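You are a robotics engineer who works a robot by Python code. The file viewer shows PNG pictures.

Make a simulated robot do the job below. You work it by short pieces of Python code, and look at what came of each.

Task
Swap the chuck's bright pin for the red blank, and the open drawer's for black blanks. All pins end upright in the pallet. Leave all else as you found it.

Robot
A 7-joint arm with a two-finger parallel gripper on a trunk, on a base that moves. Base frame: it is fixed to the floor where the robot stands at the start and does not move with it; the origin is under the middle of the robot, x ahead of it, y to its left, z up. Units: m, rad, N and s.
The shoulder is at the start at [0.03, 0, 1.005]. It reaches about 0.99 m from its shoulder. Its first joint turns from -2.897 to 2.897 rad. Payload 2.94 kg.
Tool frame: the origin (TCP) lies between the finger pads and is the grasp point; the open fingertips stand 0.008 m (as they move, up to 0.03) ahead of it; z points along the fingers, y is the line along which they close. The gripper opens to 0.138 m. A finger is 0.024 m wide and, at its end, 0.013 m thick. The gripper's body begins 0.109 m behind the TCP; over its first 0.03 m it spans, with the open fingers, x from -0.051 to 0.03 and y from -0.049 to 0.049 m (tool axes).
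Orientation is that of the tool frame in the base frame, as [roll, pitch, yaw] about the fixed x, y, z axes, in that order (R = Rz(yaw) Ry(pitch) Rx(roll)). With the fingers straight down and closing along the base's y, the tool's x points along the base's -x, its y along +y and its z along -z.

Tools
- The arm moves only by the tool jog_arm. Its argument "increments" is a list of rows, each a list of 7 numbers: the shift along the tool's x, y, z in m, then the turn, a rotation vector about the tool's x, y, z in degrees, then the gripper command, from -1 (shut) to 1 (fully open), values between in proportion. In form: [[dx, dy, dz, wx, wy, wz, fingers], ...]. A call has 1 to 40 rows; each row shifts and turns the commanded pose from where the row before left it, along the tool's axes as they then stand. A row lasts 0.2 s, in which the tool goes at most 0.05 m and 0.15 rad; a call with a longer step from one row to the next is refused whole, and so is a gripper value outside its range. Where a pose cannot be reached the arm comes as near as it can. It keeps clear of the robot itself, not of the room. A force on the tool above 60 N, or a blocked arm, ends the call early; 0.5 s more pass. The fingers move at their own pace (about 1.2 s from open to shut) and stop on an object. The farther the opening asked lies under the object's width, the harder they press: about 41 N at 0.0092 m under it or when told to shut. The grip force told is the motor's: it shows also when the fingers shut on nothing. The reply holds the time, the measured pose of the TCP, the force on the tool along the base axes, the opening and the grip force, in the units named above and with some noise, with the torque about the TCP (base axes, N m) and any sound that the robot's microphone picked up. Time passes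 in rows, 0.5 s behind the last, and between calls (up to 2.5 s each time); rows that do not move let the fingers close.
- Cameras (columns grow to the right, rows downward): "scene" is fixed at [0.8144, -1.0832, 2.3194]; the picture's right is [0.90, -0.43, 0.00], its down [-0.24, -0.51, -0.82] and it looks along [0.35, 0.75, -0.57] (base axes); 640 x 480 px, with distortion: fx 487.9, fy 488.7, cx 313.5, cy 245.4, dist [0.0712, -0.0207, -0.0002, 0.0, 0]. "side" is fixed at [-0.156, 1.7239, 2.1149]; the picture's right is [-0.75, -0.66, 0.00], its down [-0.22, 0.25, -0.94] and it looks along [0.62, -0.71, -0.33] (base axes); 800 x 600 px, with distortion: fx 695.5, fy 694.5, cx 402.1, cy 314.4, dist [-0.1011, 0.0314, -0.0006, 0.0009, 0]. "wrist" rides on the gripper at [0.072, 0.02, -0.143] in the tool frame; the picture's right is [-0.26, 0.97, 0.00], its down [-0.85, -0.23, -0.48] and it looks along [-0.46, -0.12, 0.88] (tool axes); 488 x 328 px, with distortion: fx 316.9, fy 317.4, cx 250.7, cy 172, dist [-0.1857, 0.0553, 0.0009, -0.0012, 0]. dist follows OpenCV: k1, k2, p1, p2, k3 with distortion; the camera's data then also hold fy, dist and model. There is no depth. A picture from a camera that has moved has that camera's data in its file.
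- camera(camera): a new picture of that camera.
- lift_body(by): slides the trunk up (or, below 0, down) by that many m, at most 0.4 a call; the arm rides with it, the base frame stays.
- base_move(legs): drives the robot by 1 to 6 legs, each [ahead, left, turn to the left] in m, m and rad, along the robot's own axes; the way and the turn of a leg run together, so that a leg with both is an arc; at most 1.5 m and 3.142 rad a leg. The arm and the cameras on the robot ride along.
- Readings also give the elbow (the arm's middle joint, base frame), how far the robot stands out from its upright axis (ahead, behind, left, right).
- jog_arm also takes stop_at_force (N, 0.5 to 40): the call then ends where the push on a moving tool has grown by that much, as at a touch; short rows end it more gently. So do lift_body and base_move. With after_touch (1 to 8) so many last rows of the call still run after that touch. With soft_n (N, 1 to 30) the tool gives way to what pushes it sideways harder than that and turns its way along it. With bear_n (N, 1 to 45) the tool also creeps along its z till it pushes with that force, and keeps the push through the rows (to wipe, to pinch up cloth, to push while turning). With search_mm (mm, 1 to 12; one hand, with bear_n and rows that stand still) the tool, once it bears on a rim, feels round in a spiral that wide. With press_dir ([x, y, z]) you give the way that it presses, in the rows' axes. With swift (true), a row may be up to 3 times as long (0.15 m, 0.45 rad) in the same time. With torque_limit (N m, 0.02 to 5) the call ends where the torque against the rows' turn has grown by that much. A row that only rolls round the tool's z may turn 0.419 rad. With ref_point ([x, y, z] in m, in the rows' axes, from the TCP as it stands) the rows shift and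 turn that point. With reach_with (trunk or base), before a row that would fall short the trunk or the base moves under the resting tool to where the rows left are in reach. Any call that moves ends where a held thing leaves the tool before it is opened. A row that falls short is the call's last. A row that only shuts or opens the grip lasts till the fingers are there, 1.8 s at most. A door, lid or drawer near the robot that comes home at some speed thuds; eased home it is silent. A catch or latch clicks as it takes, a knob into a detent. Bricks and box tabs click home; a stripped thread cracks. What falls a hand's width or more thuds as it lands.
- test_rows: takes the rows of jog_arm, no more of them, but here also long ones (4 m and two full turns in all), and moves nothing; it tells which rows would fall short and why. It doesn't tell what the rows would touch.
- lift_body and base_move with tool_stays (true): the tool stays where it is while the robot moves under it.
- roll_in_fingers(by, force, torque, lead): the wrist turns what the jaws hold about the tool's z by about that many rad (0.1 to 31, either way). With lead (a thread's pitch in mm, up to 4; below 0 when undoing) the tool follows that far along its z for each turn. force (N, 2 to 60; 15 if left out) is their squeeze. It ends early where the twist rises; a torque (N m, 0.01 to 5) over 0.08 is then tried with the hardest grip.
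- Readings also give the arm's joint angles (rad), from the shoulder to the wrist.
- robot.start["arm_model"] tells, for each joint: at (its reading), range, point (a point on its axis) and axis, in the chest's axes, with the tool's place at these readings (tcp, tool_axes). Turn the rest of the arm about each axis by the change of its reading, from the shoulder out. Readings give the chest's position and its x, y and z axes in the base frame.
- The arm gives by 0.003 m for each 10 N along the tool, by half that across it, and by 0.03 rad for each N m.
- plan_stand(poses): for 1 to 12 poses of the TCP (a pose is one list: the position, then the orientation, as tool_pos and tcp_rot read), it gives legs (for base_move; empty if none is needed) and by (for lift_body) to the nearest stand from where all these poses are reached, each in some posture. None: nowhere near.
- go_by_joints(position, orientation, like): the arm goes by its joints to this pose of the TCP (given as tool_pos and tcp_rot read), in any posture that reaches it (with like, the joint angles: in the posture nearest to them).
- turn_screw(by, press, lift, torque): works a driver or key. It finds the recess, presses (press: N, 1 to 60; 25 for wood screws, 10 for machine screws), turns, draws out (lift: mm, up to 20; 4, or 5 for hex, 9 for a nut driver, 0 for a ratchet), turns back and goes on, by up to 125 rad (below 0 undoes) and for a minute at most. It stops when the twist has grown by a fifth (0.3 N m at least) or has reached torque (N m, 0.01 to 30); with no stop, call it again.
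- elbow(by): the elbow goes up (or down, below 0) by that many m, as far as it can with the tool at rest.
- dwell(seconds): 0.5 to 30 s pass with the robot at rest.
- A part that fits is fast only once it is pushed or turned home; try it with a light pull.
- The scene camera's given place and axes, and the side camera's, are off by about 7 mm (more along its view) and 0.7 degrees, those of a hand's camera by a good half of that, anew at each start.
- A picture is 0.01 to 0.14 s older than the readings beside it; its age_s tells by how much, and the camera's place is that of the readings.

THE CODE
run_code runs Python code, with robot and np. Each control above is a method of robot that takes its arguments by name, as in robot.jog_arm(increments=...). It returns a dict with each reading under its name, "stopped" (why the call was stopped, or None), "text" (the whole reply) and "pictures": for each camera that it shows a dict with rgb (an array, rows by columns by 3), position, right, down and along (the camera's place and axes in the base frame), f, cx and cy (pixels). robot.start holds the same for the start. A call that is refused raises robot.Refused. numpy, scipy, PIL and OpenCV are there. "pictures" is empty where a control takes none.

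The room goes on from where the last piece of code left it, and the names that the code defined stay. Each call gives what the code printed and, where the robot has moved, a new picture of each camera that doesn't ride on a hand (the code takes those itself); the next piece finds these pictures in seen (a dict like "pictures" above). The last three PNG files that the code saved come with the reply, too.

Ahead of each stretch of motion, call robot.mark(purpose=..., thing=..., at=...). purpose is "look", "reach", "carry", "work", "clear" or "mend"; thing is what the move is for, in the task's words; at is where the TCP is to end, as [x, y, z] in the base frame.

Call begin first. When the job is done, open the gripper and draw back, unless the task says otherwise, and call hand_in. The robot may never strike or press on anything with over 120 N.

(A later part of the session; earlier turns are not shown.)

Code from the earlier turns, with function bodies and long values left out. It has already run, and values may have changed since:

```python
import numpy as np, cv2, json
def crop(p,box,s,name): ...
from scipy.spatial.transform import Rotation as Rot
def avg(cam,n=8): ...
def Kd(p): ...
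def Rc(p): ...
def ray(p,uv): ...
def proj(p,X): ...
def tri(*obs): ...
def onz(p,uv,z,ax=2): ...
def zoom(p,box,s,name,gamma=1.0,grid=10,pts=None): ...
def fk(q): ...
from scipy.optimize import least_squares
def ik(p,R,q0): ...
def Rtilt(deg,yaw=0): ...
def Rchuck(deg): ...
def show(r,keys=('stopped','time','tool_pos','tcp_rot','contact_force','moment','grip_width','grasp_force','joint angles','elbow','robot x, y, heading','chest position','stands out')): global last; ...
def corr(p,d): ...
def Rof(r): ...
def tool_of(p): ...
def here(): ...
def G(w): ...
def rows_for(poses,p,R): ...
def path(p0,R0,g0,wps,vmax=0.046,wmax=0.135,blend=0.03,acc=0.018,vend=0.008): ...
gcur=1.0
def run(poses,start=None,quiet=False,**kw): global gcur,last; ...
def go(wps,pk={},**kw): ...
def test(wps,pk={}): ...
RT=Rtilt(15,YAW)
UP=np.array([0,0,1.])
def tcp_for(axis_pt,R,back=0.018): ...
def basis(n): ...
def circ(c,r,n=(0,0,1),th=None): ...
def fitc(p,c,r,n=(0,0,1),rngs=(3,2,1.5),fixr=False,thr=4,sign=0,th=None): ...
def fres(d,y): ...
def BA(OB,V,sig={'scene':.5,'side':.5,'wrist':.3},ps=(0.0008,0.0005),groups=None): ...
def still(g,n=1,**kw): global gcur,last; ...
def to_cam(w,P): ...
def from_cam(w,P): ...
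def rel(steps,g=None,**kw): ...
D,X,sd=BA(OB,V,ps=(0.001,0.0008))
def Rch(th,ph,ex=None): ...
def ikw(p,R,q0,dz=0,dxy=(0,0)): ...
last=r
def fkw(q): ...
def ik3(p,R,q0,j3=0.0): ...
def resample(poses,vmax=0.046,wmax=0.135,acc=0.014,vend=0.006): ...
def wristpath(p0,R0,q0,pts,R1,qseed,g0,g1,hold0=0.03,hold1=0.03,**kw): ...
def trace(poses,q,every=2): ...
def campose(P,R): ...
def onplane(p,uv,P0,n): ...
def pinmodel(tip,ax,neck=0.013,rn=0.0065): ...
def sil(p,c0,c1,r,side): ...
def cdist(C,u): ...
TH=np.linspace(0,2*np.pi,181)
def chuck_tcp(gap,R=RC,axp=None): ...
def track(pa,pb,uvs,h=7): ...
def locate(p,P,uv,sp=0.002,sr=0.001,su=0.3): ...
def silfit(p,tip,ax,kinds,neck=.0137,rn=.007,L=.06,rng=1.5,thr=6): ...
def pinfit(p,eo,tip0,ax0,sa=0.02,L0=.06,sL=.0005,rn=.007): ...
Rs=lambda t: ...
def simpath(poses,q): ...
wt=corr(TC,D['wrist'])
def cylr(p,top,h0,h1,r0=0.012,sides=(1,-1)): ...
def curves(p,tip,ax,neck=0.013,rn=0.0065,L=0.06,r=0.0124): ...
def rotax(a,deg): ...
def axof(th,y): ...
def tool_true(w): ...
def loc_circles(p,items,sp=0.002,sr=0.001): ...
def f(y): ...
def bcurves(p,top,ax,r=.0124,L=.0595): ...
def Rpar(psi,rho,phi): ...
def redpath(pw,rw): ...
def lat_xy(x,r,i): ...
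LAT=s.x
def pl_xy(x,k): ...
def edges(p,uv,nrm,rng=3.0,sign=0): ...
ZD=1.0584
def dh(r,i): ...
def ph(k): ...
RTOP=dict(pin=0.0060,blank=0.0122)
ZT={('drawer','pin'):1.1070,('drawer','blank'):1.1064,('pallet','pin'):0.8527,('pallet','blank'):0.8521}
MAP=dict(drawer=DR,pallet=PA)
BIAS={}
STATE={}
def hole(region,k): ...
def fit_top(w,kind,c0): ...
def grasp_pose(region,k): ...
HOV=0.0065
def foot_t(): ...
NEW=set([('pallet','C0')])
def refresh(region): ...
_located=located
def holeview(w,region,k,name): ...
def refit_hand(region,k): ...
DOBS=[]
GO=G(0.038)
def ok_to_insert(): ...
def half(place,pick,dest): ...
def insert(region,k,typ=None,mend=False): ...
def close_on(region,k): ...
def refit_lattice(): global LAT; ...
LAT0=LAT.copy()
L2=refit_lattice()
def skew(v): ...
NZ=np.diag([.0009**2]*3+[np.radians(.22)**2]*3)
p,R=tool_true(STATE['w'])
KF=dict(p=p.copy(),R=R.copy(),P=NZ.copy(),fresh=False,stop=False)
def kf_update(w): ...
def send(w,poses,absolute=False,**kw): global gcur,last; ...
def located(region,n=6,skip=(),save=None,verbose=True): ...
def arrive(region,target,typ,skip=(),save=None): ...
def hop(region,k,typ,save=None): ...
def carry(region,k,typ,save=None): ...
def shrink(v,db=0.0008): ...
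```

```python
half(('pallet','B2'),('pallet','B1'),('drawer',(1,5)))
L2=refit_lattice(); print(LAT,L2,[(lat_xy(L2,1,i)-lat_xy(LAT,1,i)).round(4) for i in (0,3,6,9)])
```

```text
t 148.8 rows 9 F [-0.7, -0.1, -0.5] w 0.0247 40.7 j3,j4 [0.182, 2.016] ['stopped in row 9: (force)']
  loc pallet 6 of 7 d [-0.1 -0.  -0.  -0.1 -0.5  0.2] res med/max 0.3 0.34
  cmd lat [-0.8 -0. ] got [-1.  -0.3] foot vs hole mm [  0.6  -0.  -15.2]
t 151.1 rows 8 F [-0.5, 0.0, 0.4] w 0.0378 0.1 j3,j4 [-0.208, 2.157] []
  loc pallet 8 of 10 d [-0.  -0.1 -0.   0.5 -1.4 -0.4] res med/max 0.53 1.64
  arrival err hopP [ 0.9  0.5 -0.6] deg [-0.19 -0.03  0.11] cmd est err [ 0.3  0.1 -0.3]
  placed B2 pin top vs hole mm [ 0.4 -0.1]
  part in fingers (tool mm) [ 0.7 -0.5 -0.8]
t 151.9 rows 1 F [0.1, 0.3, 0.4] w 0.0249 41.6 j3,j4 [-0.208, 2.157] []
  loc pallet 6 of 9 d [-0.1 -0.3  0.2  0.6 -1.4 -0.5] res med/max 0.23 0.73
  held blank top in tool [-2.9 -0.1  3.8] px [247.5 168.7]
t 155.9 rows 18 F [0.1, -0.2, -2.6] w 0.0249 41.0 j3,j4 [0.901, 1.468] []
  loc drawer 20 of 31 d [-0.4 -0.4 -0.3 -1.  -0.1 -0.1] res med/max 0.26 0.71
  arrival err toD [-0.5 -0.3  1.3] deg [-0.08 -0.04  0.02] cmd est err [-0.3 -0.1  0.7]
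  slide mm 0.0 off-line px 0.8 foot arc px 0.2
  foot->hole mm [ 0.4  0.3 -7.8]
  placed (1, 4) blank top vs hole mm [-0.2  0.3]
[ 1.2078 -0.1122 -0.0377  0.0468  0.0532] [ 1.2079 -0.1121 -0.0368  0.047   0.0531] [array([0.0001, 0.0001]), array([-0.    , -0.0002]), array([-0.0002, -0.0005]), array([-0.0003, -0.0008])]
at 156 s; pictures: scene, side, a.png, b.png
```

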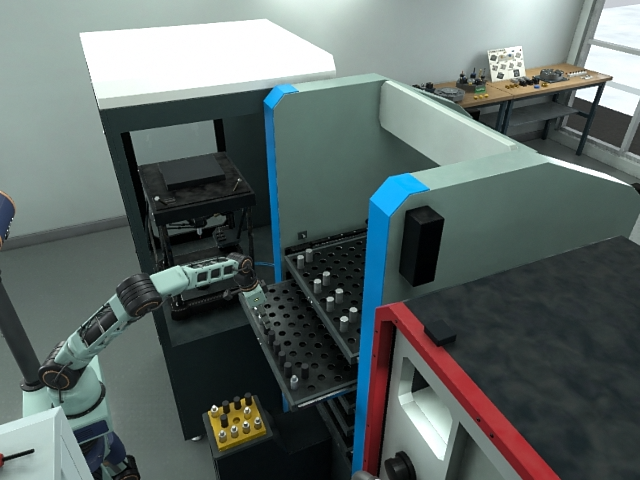

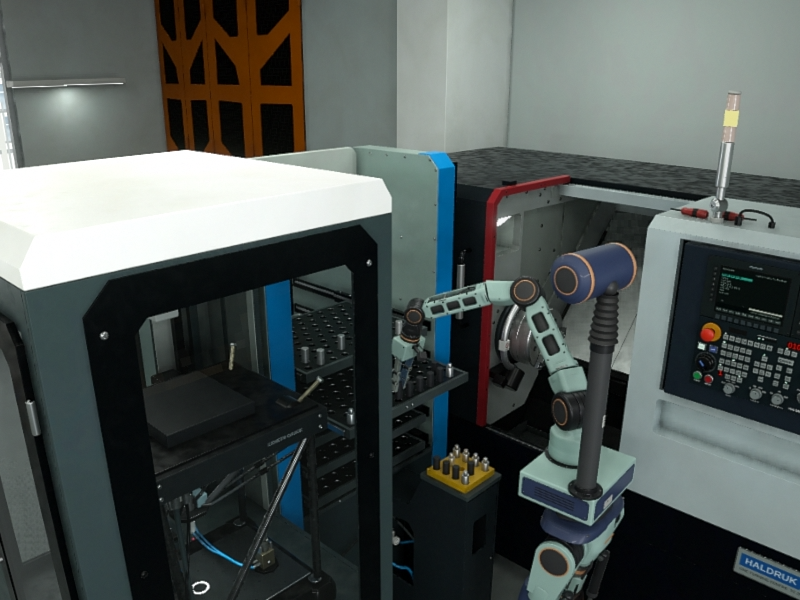

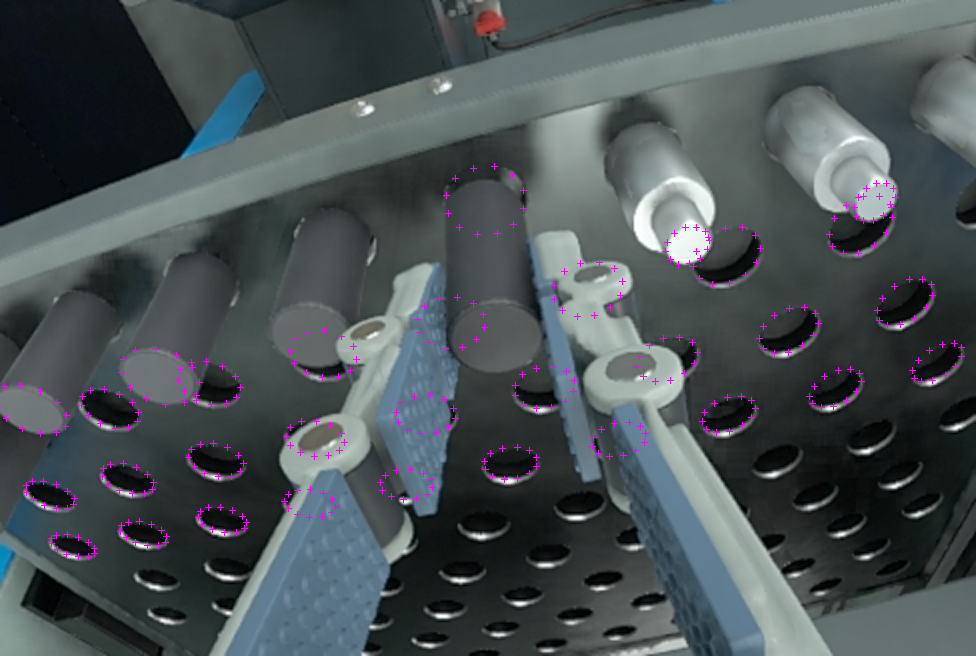

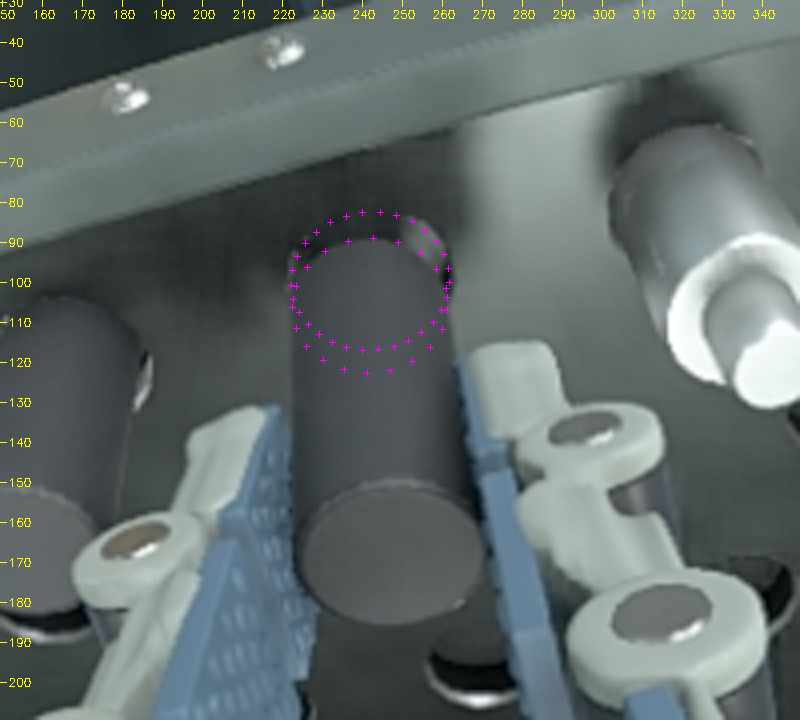

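```python
half(('drawer',(1,5)),('drawer',(1,6)),('pallet','B1'))
```

```text
t 158.1 rows 8 F [-0.3, 0.0, -1.9] w 0.0249 40.9 j3,j4 [0.897, 1.491] ['stopped in row 8: (force)']
  loc drawer 15 of 30 d [-0.8 -0.3 -2.4 -0.9 -0.5 -0.1] res med/max 0.42 0.69
  cmd lat [0. 0.] got [0.1 0.5] foot vs hole mm [ -0.4   0.2 -11.8]
t 160.4 rows 8 F [0.2, 0.4, 0.3] w 0.038 0.0 j3,j4 [0.867, 1.457] []
  loc drawer 17 of 29 d [-0.1 -0.9 -1.2 -1.1  0.5 -0. ] res med/max 0.32 1.66
  arrival err hopD [ 0.8 -0.3  0.8] deg [-0.11  0.08  0.07] cmd est err [ 0.3 -0.1  0.4]
  part in fingers (tool mm) [0.9 0.4 0.6]
t 161.2 rows 1 F [-0.3, 0.0, -0.4] w 0.0249 41.4 j3,j4 [0.867, 1.457] []
  loc drawer 14 of 28 d [ 0.2 -0.4 -1.3 -0.8  0.5  0.2] res med/max 0.45 1.01
  held pin top in tool [-4.1 -0.1 -0.5] px [248.1 174.9]
t 165.3 rows 18 F [-0.5, -0.2, -1.4] w 0.0249 40.7 j3,j4 [0.339, 2.173] []
  loc pallet 8 of 9 d [-0.2 -0.5  1.2  0.6  0.2  0. ] res med/max 0.42 1.25
  arrival err toP [-0.   1.4 -2.3] deg [-0.16  0.12  0.1 ] cmd est err [ 0.   0.7 -1.2]
  slide mm 0.0 off-line px 0.2 foot arc px 0.3
  foot->hole mm [ 0.1 -1.2 -4.1]
at 165 s; pictures: scene, side, a.png, b.png
```

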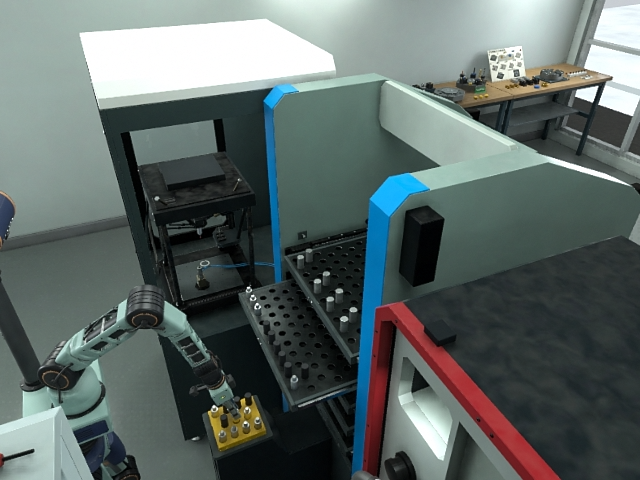

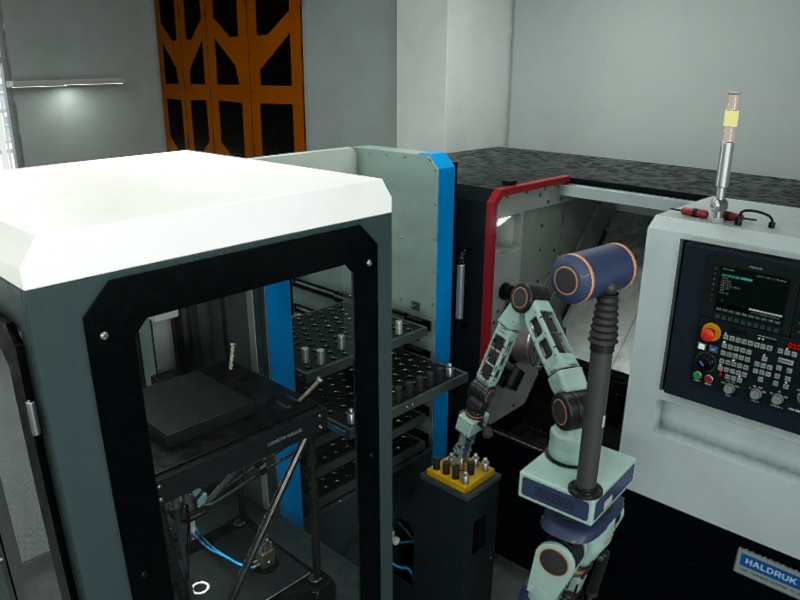

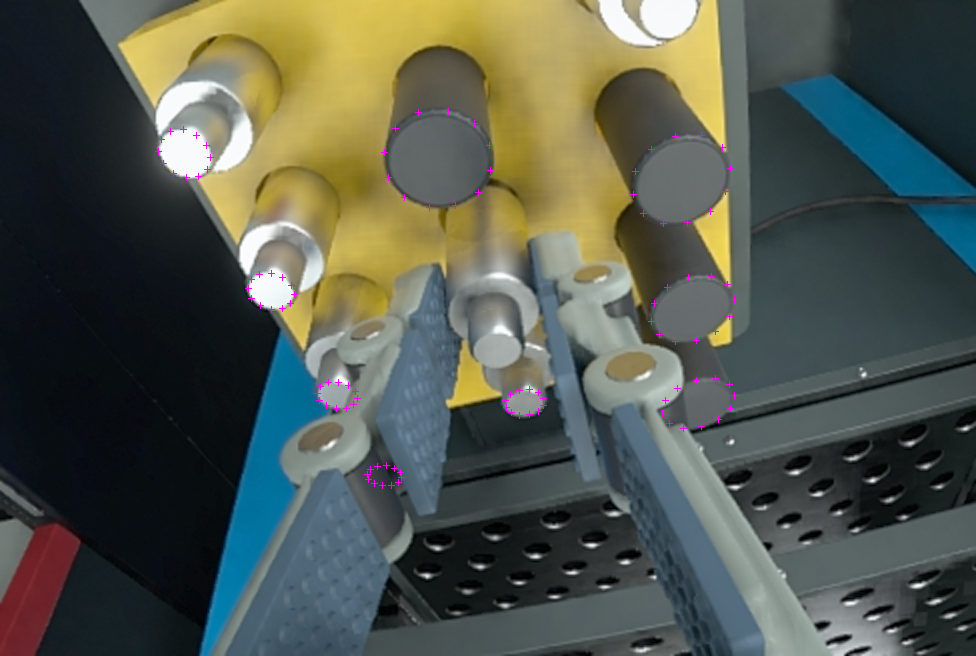

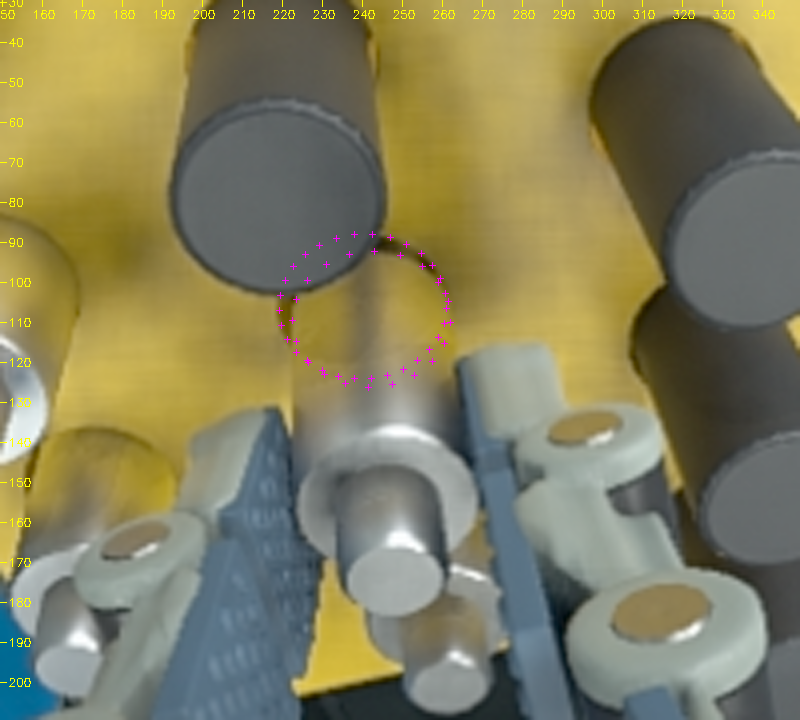

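```python
half(('pallet','B1'),('pallet','B0'),('drawer',(1,6)))
```

```text
t 167.8 rows 9 F [-0.4, -0.2, 0.2] w 0.0249 40.8 j3,j4 [0.407, 2.154] ['stopped in row 9: (force)']
  loc pallet 8 of 10 d [-0.3 -0.2  0.5 -0.8 -0.4  1.4] res med/max 0.26 0.98
  cmd lat [ 0.  -0.4] got [-0.4 -1.6] foot vs hole mm [ -0.5  -0.5 -15.3]
t 170.2 rows 8 F [0.5, -0.2, 0.6] w 0.0381 0.0 j3,j4 [0.532, 2.292] []
  loc pallet 7 of 10 d [-0.3  0.  -0.  -0.9 -0.7 -1.3] res med/max 0.32 0.47
  arrival err hopP [-0.9 -1.1  0.8] deg [-0.2   0.06  0.14] cmd est err [-0.3 -0.4  0.4]
  placed B1 pin top vs hole mm [-0.8 -0.1]
  part in fingers (tool mm) [-0.7  1.3  1. ]
t 171.5 rows 2 F [-0.4, -0.2, -0.8] w 0.0249 40.9 j3,j4 [0.524, 2.293] []
  loc pallet 7 of 10 d [-0.4  0.   0.2 -0.5 -0.5  1.4] res med/max 0.21 0.85
  held blank top in tool [-4.5 -0.1  5.6] px [248.4 169.8]
t 175.8 rows 18 F [-0.6, -0.5, -2.8] w 0.0249 41.0 j3,j4 [0.899, 1.435] []
  loc drawer 18 of 32 d [-0.9  0.  -2.6 -0.1 -0.6  0. ] res med/max 0.35 1.05
  arrival err toD [ 0.6 -0.9 -0. ] deg [-0.1   0.04  0.01] cmd est err [ 0.3 -0.5 -0. ]
  slide mm 0.0 off-line px 0.7 foot arc px 0.2
  foot->hole mm [-0.5  1.1 -6.4]
  placed (1, 5) blank top vs hole mm [-0.5  0.6]
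at 176 s; pictures: scene, side, a.png, b.png
```

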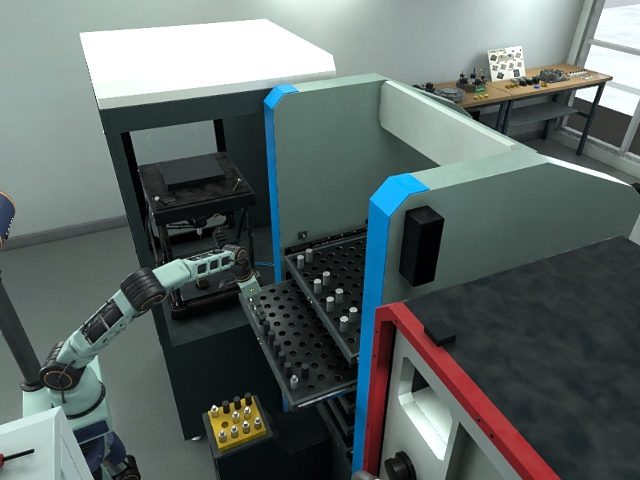

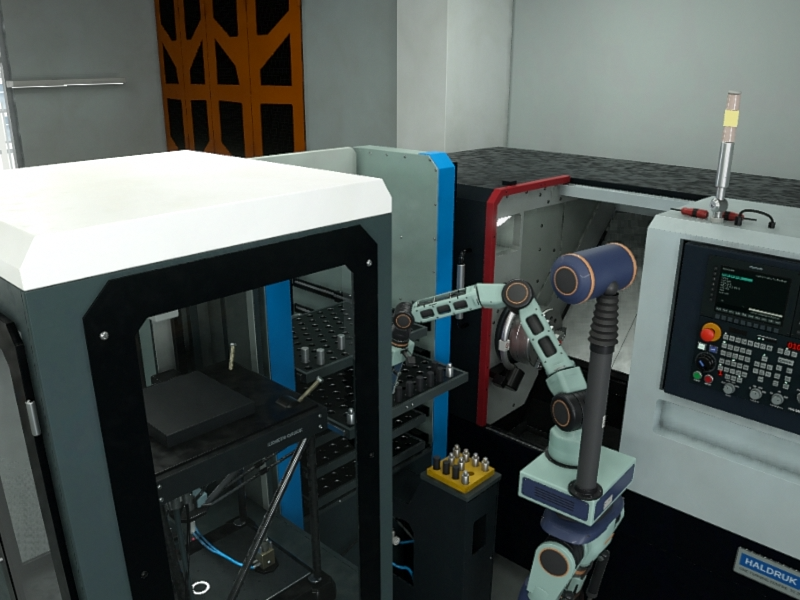

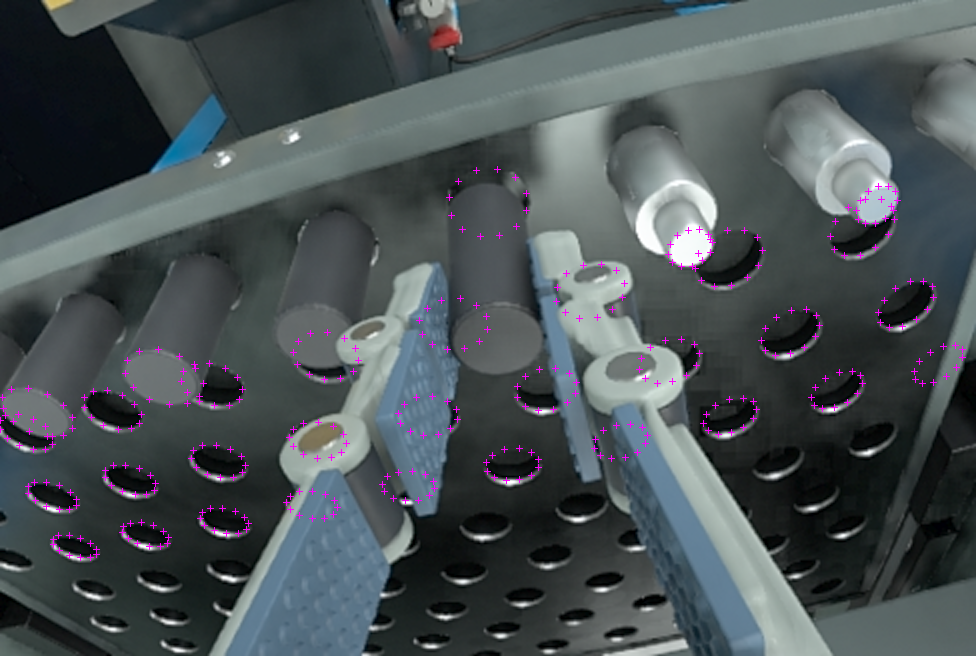

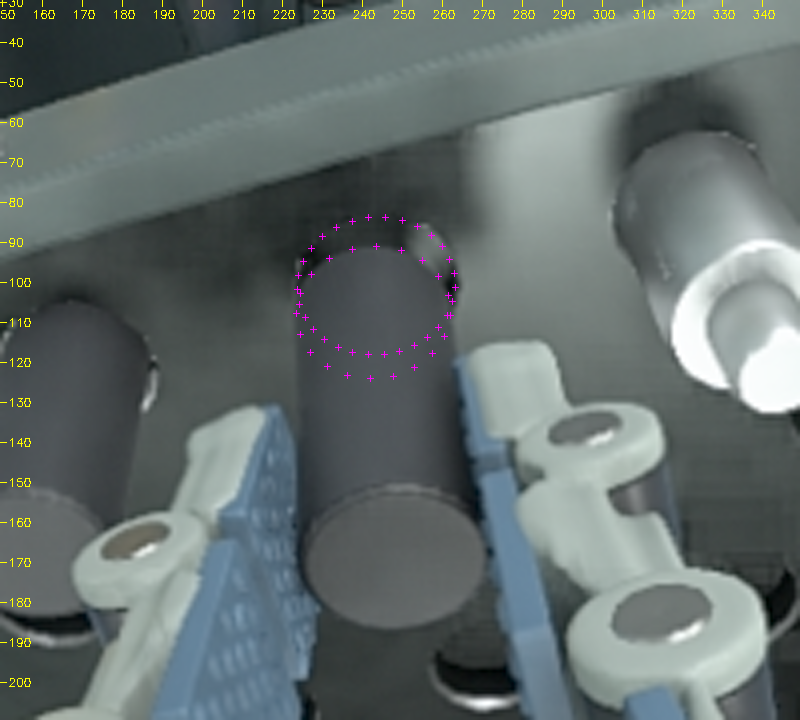

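```python
half(('drawer',(1,6)),('drawer',(1,7)),('pallet','B0'))
```

```text
t 178.2 rows 8 F [0.3, 0.6, -2.4] w 0.0249 40.7 j3,j4 [0.876, 1.461] ['stopped in row 8: (force)']
  loc drawer 16 of 30 d [ 0.3 -0.2 -1.1 -0.6  0.4  0.1] res med/max 0.36 1.45
  cmd lat [-0.   0.3] got [-0.5  0.7] foot vs hole mm [ -0.   -0.4 -12. ]
t 180.5 rows 8 F [0.1, -0.4, -0.6] w 0.0379 0.0 j3,j4 [0.846, 1.4] []
  loc drawer 16 of 28 d [-0.   0.4 -0.7 -0.7  0.9 -0.4] res med/max 0.35 1.14
  arrival err hopD [ 0.2 -0.9  0.2] deg [-0.16  0.06  0.05] cmd est err [ 0.1 -0.3  0.1]
  part in fingers (tool mm) [0.2 1.  0.1]
t 181.3 rows 1 F [-0.9, -0.4, 0.7] w 0.0248 40.7 j3,j4 [0.846, 1.398] []
  loc drawer 14 of 27 d [-0.1  0.1 -2.2 -0.1 -0.2 -1.1] res med/max 0.39 1.38
  held pin top in tool [-4.5 -0.4  0.3] px [247.8 175. ]
t 185.8 rows 19 F [-0.1, 0.8, -1.6] w 0.0248 40.6 j3,j4 [0.48, 2.309] []
  loc pallet 8 of 10 d [-0.2  0.   0.3  0.1 -0.5  0.6] res med/max 0.39 0.75
  arrival err toP [-1.2 -0.4  0.4] deg [-0.14  0.17  0.06] cmd est err [-0.6 -0.2  0.3]
  slide mm 0.0 off-line px 0.2 foot arc px 0.1
  foot->hole mm [ 1.4  0.5 -6.9]
at 186 s; pictures: scene, side, a.png, b.png
```

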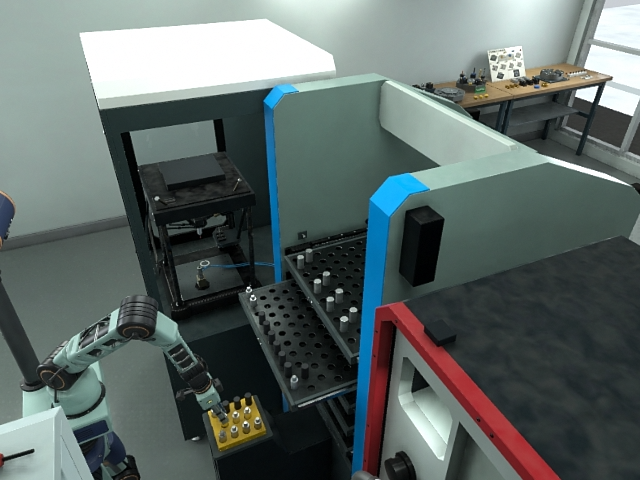

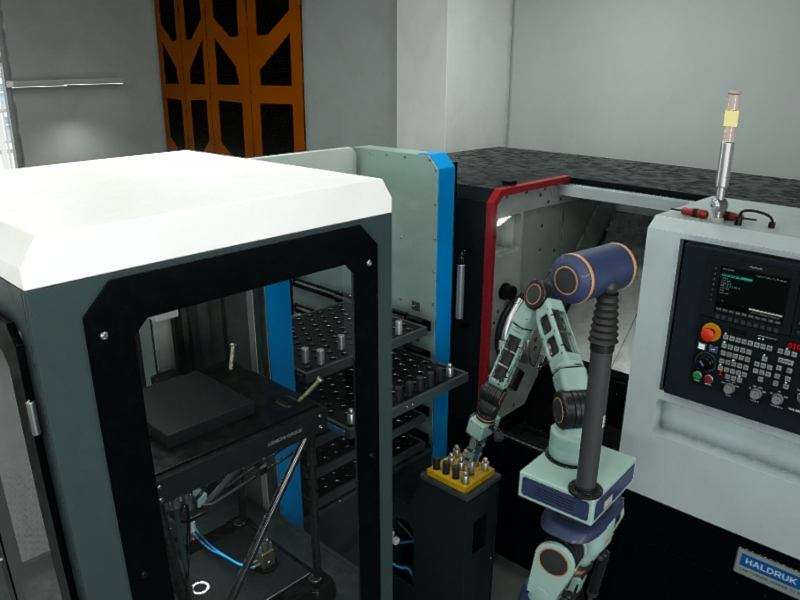

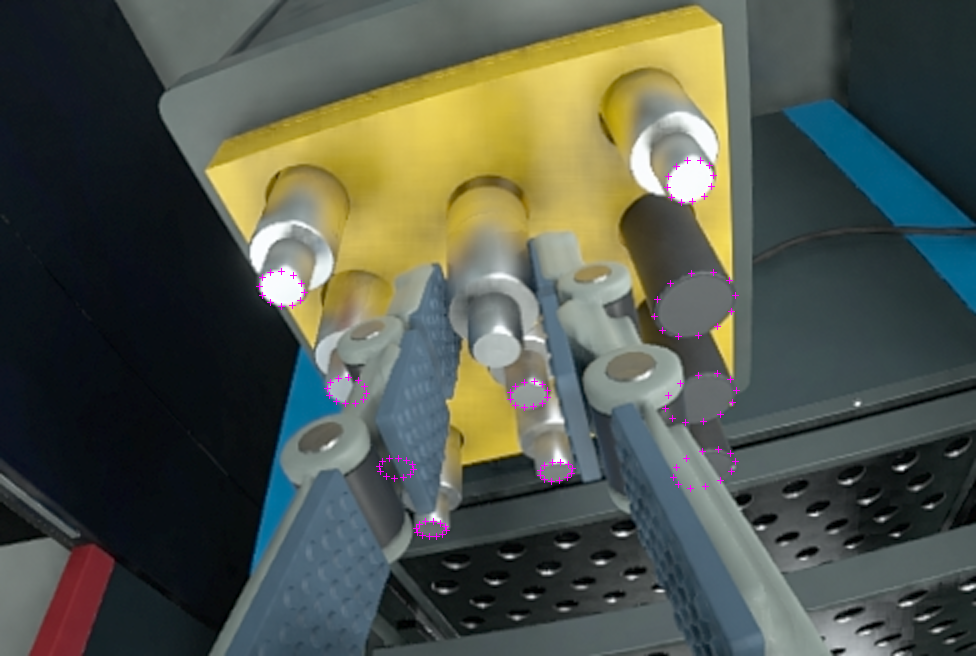

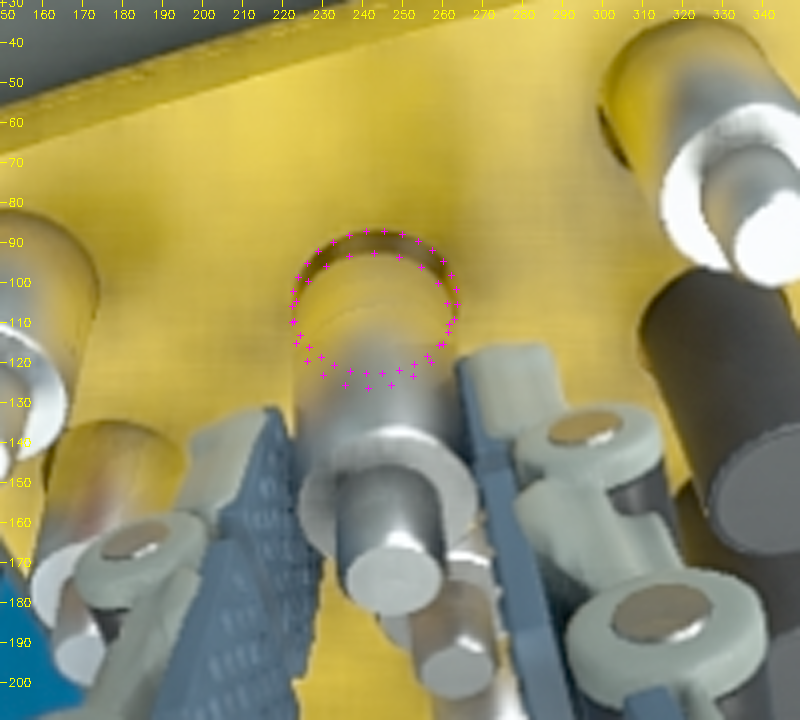

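```python
half(('pallet','B0'),('pallet','C1'),('drawer',(1,7)))
```

```text
t 188.2 rows 9 F [0.3, 0.2, -0.6] w 0.0248 40.3 j3,j4 [0.511, 2.283] ['stopped in row 9: (force)']
  loc pallet 7 of 10 d [-0.4  0.1  0.  -0.6 -1.3  0. ] res med/max 0.27 0.45
  cmd lat [0.6 0. ] got [1.6 0.8] foot vs hole mm [  0.2   0.1 -15.4]
t 190.4 rows 8 F [0.5, 0.2, -1.2] w 0.0382 0.1 j3,j4 [0.517, 2.248] []
  loc pallet 8 of 10 d [ 0.1 -0.3  0.7 -0.  -1.1 -0.4] res med/max 0.27 0.6
  arrival err hopP [-0.3  0.6 -0.5] deg [-0.22  0.12  0.05] cmd est err [-0.1  0.2 -0.3]
  placed B0 pin top vs hole mm [0.5 0.7]
  part in fingers (tool mm) [-0.6 -0.6 -0.3]
t 191.1 rows 1 F [-0.2, -1.1, -0.1] w 0.0252 40.7 j3,j4 [0.522, 2.25] []
  loc pallet 7 of 10 d [-0.2 -0.3  0.7  0.6 -1.5  0.4] res med/max 0.15 0.4
  held blank top in tool [-4.2  0.1  4.2] px [248.6 170.5]
t 195.2 rows 18 F [-0.1, 0.0, -1.8] w 0.0252 41.2 j3,j4 [0.883, 1.37] []
  loc drawer 16 of 29 d [-0.1  0.4 -1.2 -1.2  1.3 -1.5] res med/max 0.42 1.71
  arrival err toD [1.7 0.3 1.3] deg [-0.13 -0.01 -0.14] cmd est err [0.9 0.1 0.7]
  slide mm 0.0 off-line px 0.6 foot arc px 0.3
  foot->hole mm [-1.7 -0.1 -7.8]
  placed (1, 6) blank top vs hole mm [-0.7 -0.4]
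at 195 s; pictures: scene, side, a.png, b.png
```

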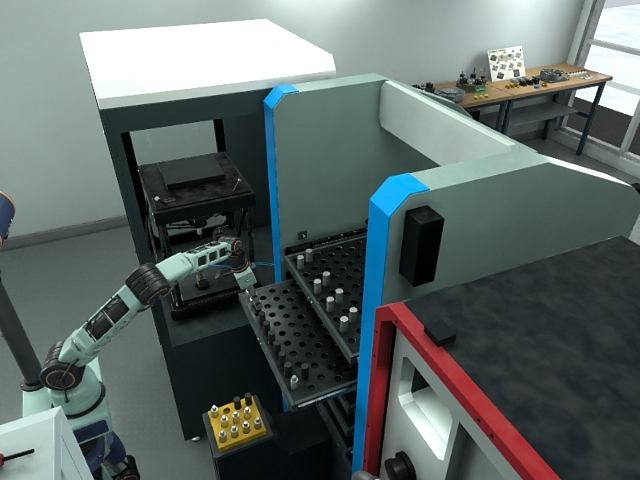

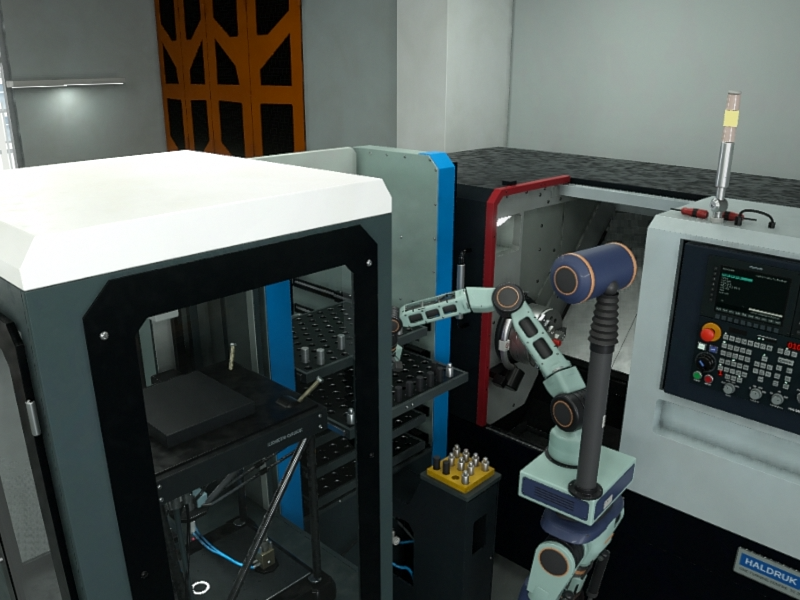

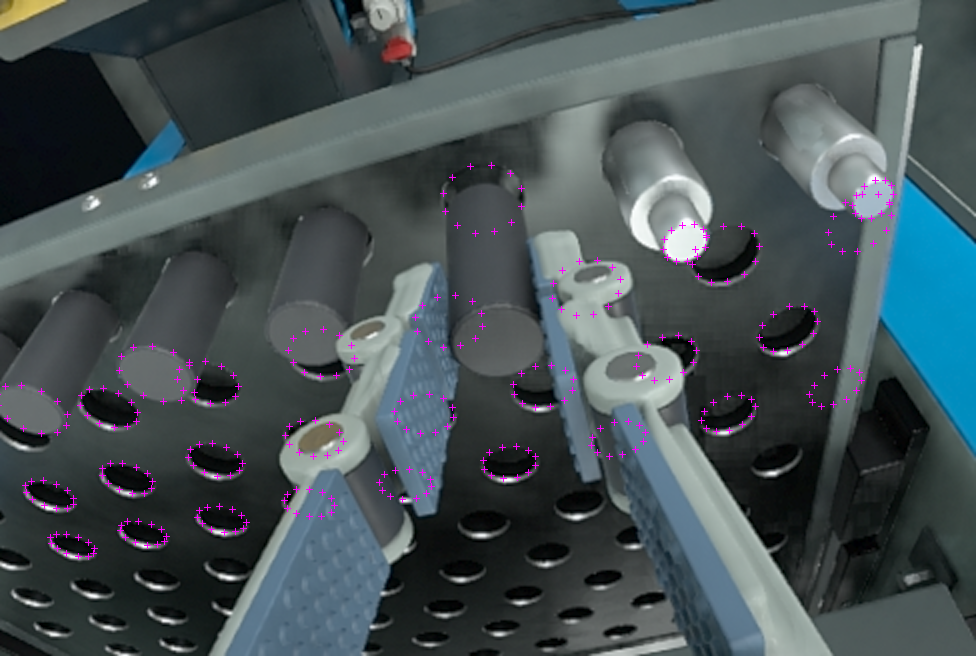

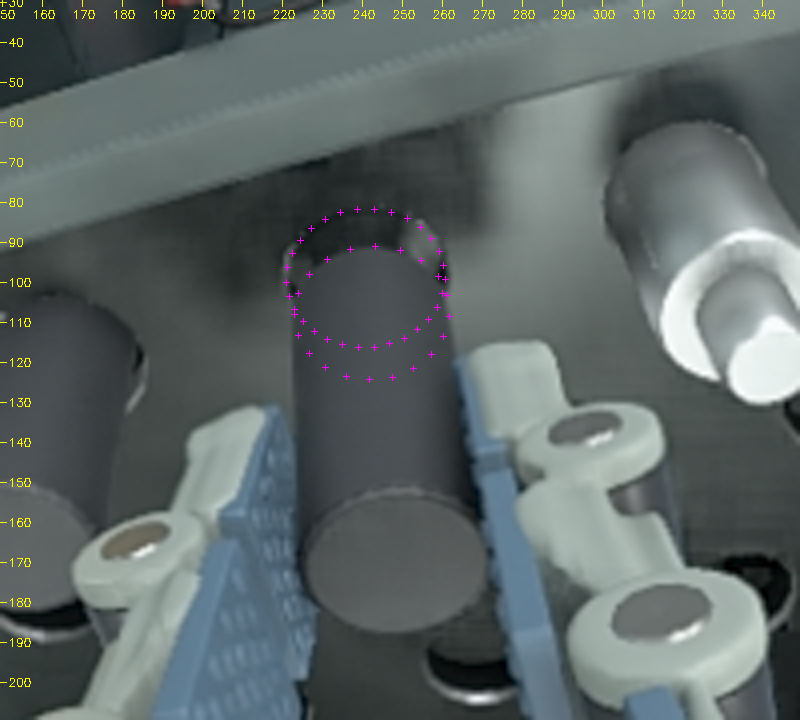

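```python
half(('drawer',(1,7)),('drawer',(1,8)),('pallet','C1'))
```

```text
t 197.4 rows 8 F [-0.4, 0.2, -2.0] w 0.0252 41.0 j3,j4 [0.881, 1.401] ['stopped in row 8: (force)']
  loc drawer 15 of 29 d [-0.4  0.1 -1.3  0.   0.8 -0.4] res med/max 0.33 1.28
  cmd lat [-0.9 -0. ] got [-1.2 -0.6] foot vs hole mm [  0.6  -0.5 -11.9]
t 199.5 rows 8 F [-0.2, -0.1, 0.2] w 0.0379 0.1 j3,j4 [0.855, 1.321] []
  loc drawer 12 of 24 d [-0.2  0.8 -0.6 -0.9  0.8 -1.2] res med/max 0.22 0.97
  arrival err hopD [-0.  -0.4  0.1] deg [-0.13 -0.05 -0.08] cmd est err [-0.  -0.1  0. ]
  part in fingers (tool mm) [0.1 0.4 0.1]
t 200.2 rows 1 F [-0.3, 0.6, 0.7] w 0.0248 40.5 j3,j4 [0.855, 1.321] []
  loc drawer 10 of 23 d [-0.2  0.8 -0.7 -1.1  0.7 -1.2] res med/max 0.3 1.07
  held pin top in tool [-5.  -0.2 -0.9] px [248.5 176.9]
t 204.1 rows 18 F [-0.2, -0.1, -2.0] w 0.0248 40.0 j3,j4 [0.456, 2.267] []
  loc pallet 8 of 10 d [-0.  -0.3  0.5  0.5 -1.   0.3] res med/max 0.32 0.85
  arrival err toP [-1.  -0.3 -1. ] deg [-0.24 -0.06 -0.14] cmd est err [-0.5 -0.1 -0.5]
  slide mm 0.0 off-line px 0.2 foot arc px 0.3
  foot->hole mm [ 1.   0.5 -5.5]
at 204 s; pictures: scene, side, a.png, b.png
```

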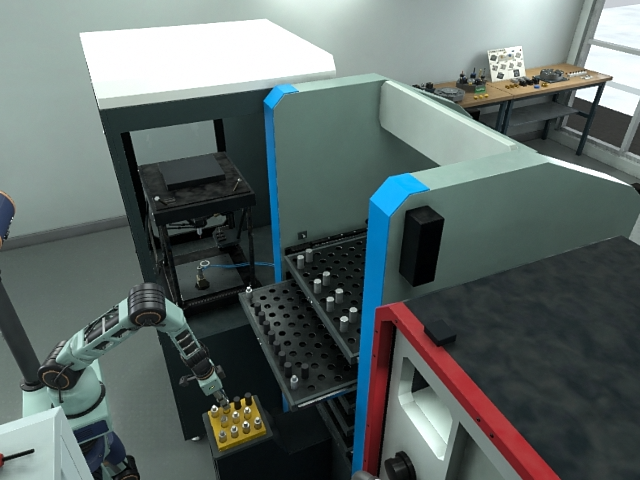

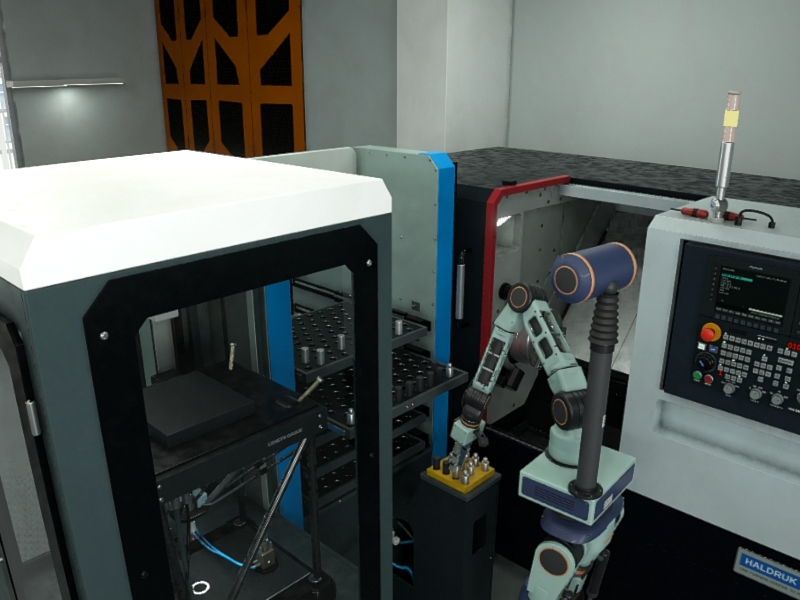

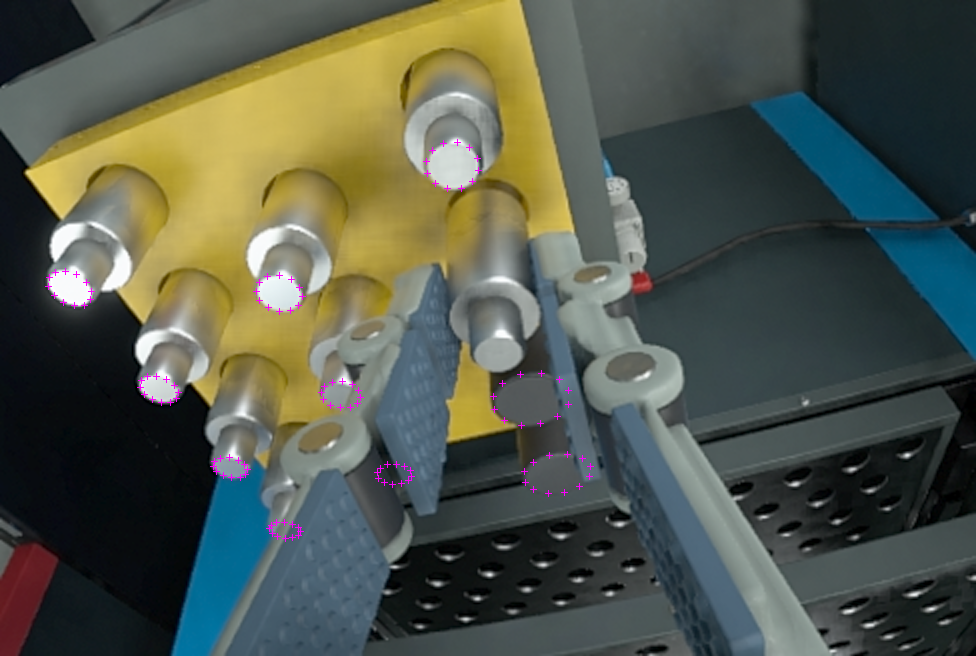

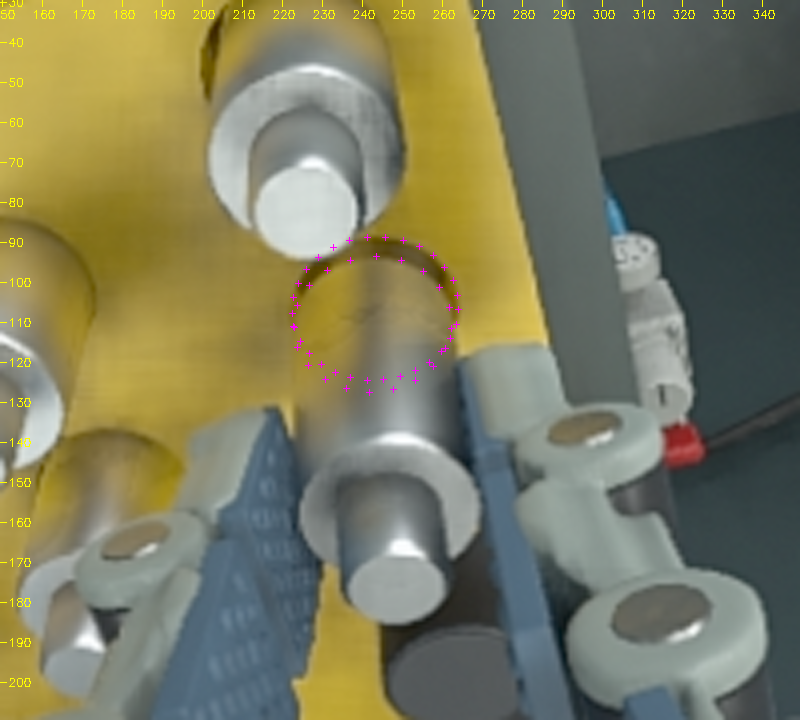

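```python
half(('pallet','C1'),('pallet','C2'),('drawer',(1,8)))
```

```text
t 206.4 rows 9 F [-0.7, 0.8, -0.1] w 0.0248 40.6 j3,j4 [0.489, 2.246] ['stopped in row 9: (force)']
  loc pallet 7 of 10 d [-0.1 -0.5  0.8 -0.5 -1.1  0.1] res med/max 0.23 0.7
  cmd lat [0.2 0. ] got [-0.1  0.3] foot vs hole mm [ -1.1  -0.2 -15.5]
t 208.6 rows 8 F [0.2, -0.3, -0.2] w 0.0382 0.0 j3,j4 [0.339, 2.115] []
  loc pallet 7 of 8 d [-0.1 -0.2  0.2  0.6 -0.4  0. ] res med/max 0.3 1.12
  arrival err hopP [0.  0.7 1.5] deg [-0.26  0.03 -0.05] cmd est err [0.  0.2 0.8]
  placed C1 pin top vs hole mm [-0.8  0.2]
  part in fingers (tool mm) [ 0.4 -0.6  1.4]
t 209.3 rows 1 F [0.3, -0.5, -0.2] w 0.025 40.8 j3,j4 [0.339, 2.115] []
  loc pallet 7 of 8 d [-0.1 -0.2  0.1  0.5 -0.3  0.2] res med/max 0.25 1.1
  held blank top in tool [-3.  -0.3  5.8] px [247.1 167.1]
t 213.7 rows 19 F [0.4, -0.1, -1.7] w 0.025 40.8 j3,j4 [0.836, 1.292] []
  loc drawer 10 of 26 d [-0.2  0.3 -0.1 -0.6  1.   0.2] res med/max 0.17 1.07
  arrival err toD [-0.5 -1.6  0.9] deg [-0.22  0.   -0.21] cmd est err [-0.2 -0.8  0.5]
  slide mm 0.0 off-line px 1.6 foot arc px 0.4
  foot->hole mm [ 0.5  1.9 -7.4]
  placed (1, 7) blank top vs hole mm [ 0.1 -0.3]
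at 214 s; pictures: scene, side, a.png, b.png
```

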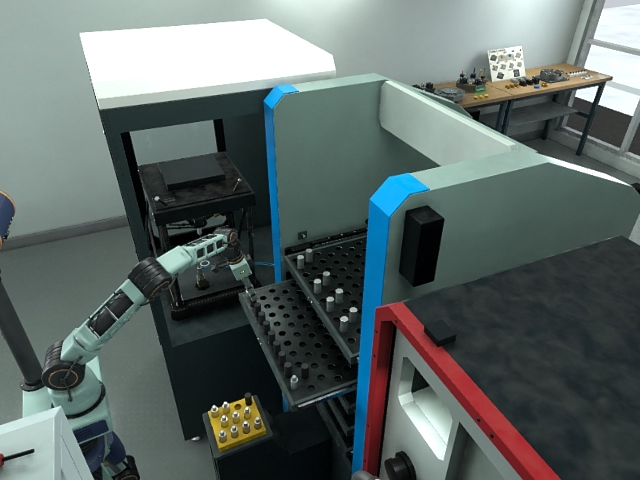

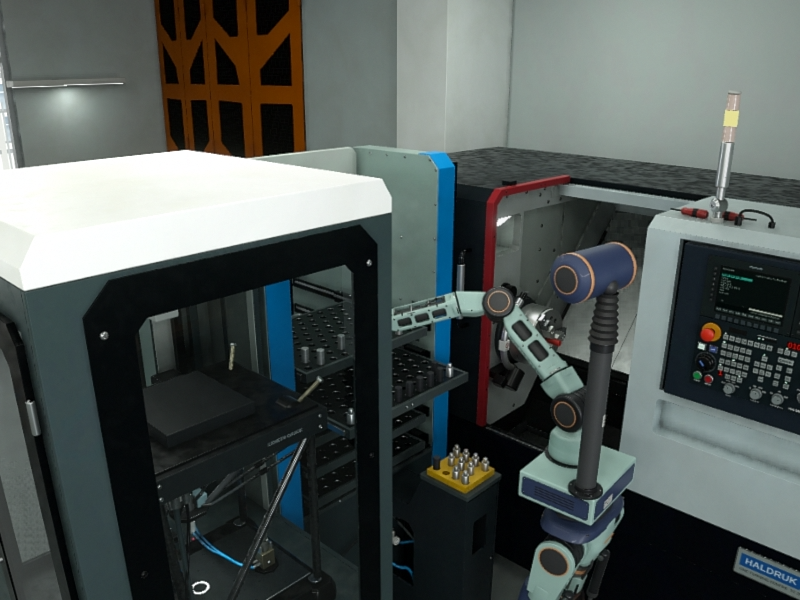

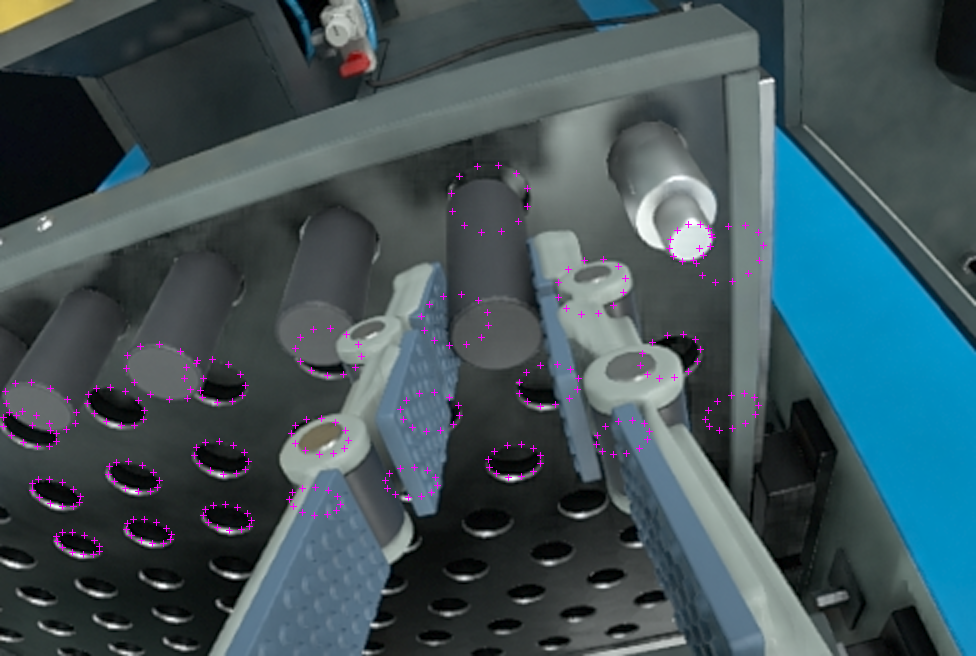

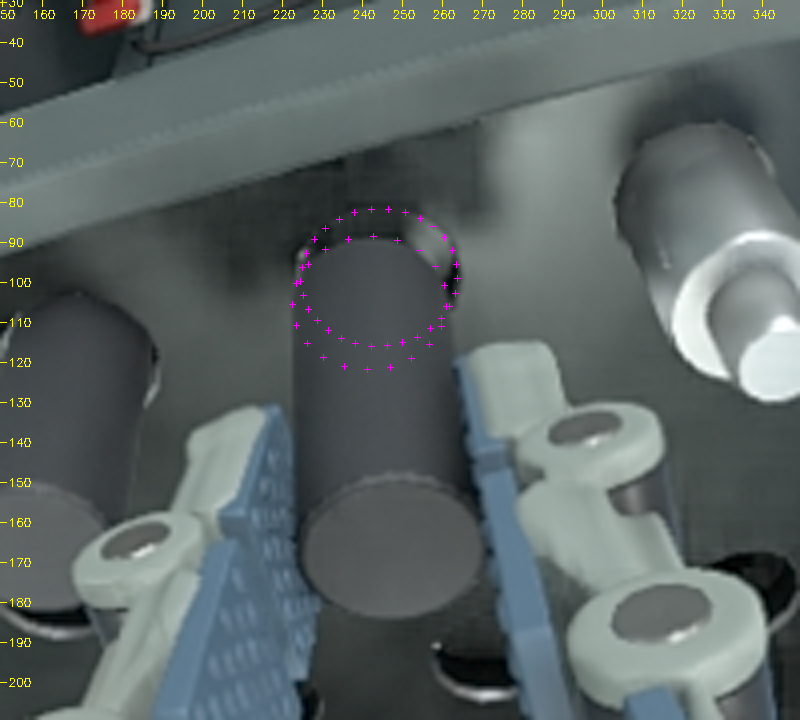

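```python
import inspect
w=located('drawer',skip=((1,8),))
pt=dict(wt); pt['rgb']=w['rgb']
top0,ax0=STATE['top'],STATE['ax']
for s0 in (-0.002,0,0.002):
    c,r,md,n,e=fitc(pt,top0+s0*ax0,RTOP['blank'],-ax0,rngs=(2,1.2,1.0),thr=3)
    print(s0,proj(pt,c)[0].round(2),round(r*1e3,2),md,n)
print(proj(pt,top0)[0], STATE['px'])
C=np.r_[proj(pt,circ(top0,RTOP['blank'],ax0,TH))[::3],proj(pt,circ(top0+(0.06-.0005)*ax0,.0124,ax0,TH))[::3]]
zoom(w,(205,70,295,200),7,'b.png',gamma=0.7,pts=C)
```

```text
  loc drawer 11 of 27 d [-0.3  0.2 -0.  -0.6  1.   0.2] res med/max 0.17 1.1
-0.002 [246.6  167.66] 11.56 0.22677405978443071 39
0 [248.87 166.73] 12.07 0.16532106803365648 38
0.002 [248.67 166.77] 12.3 0.26194822577712107 40
[247.1483 167.0777] [247.1483 167.0777]
at 214 s; pictures: b.png
```

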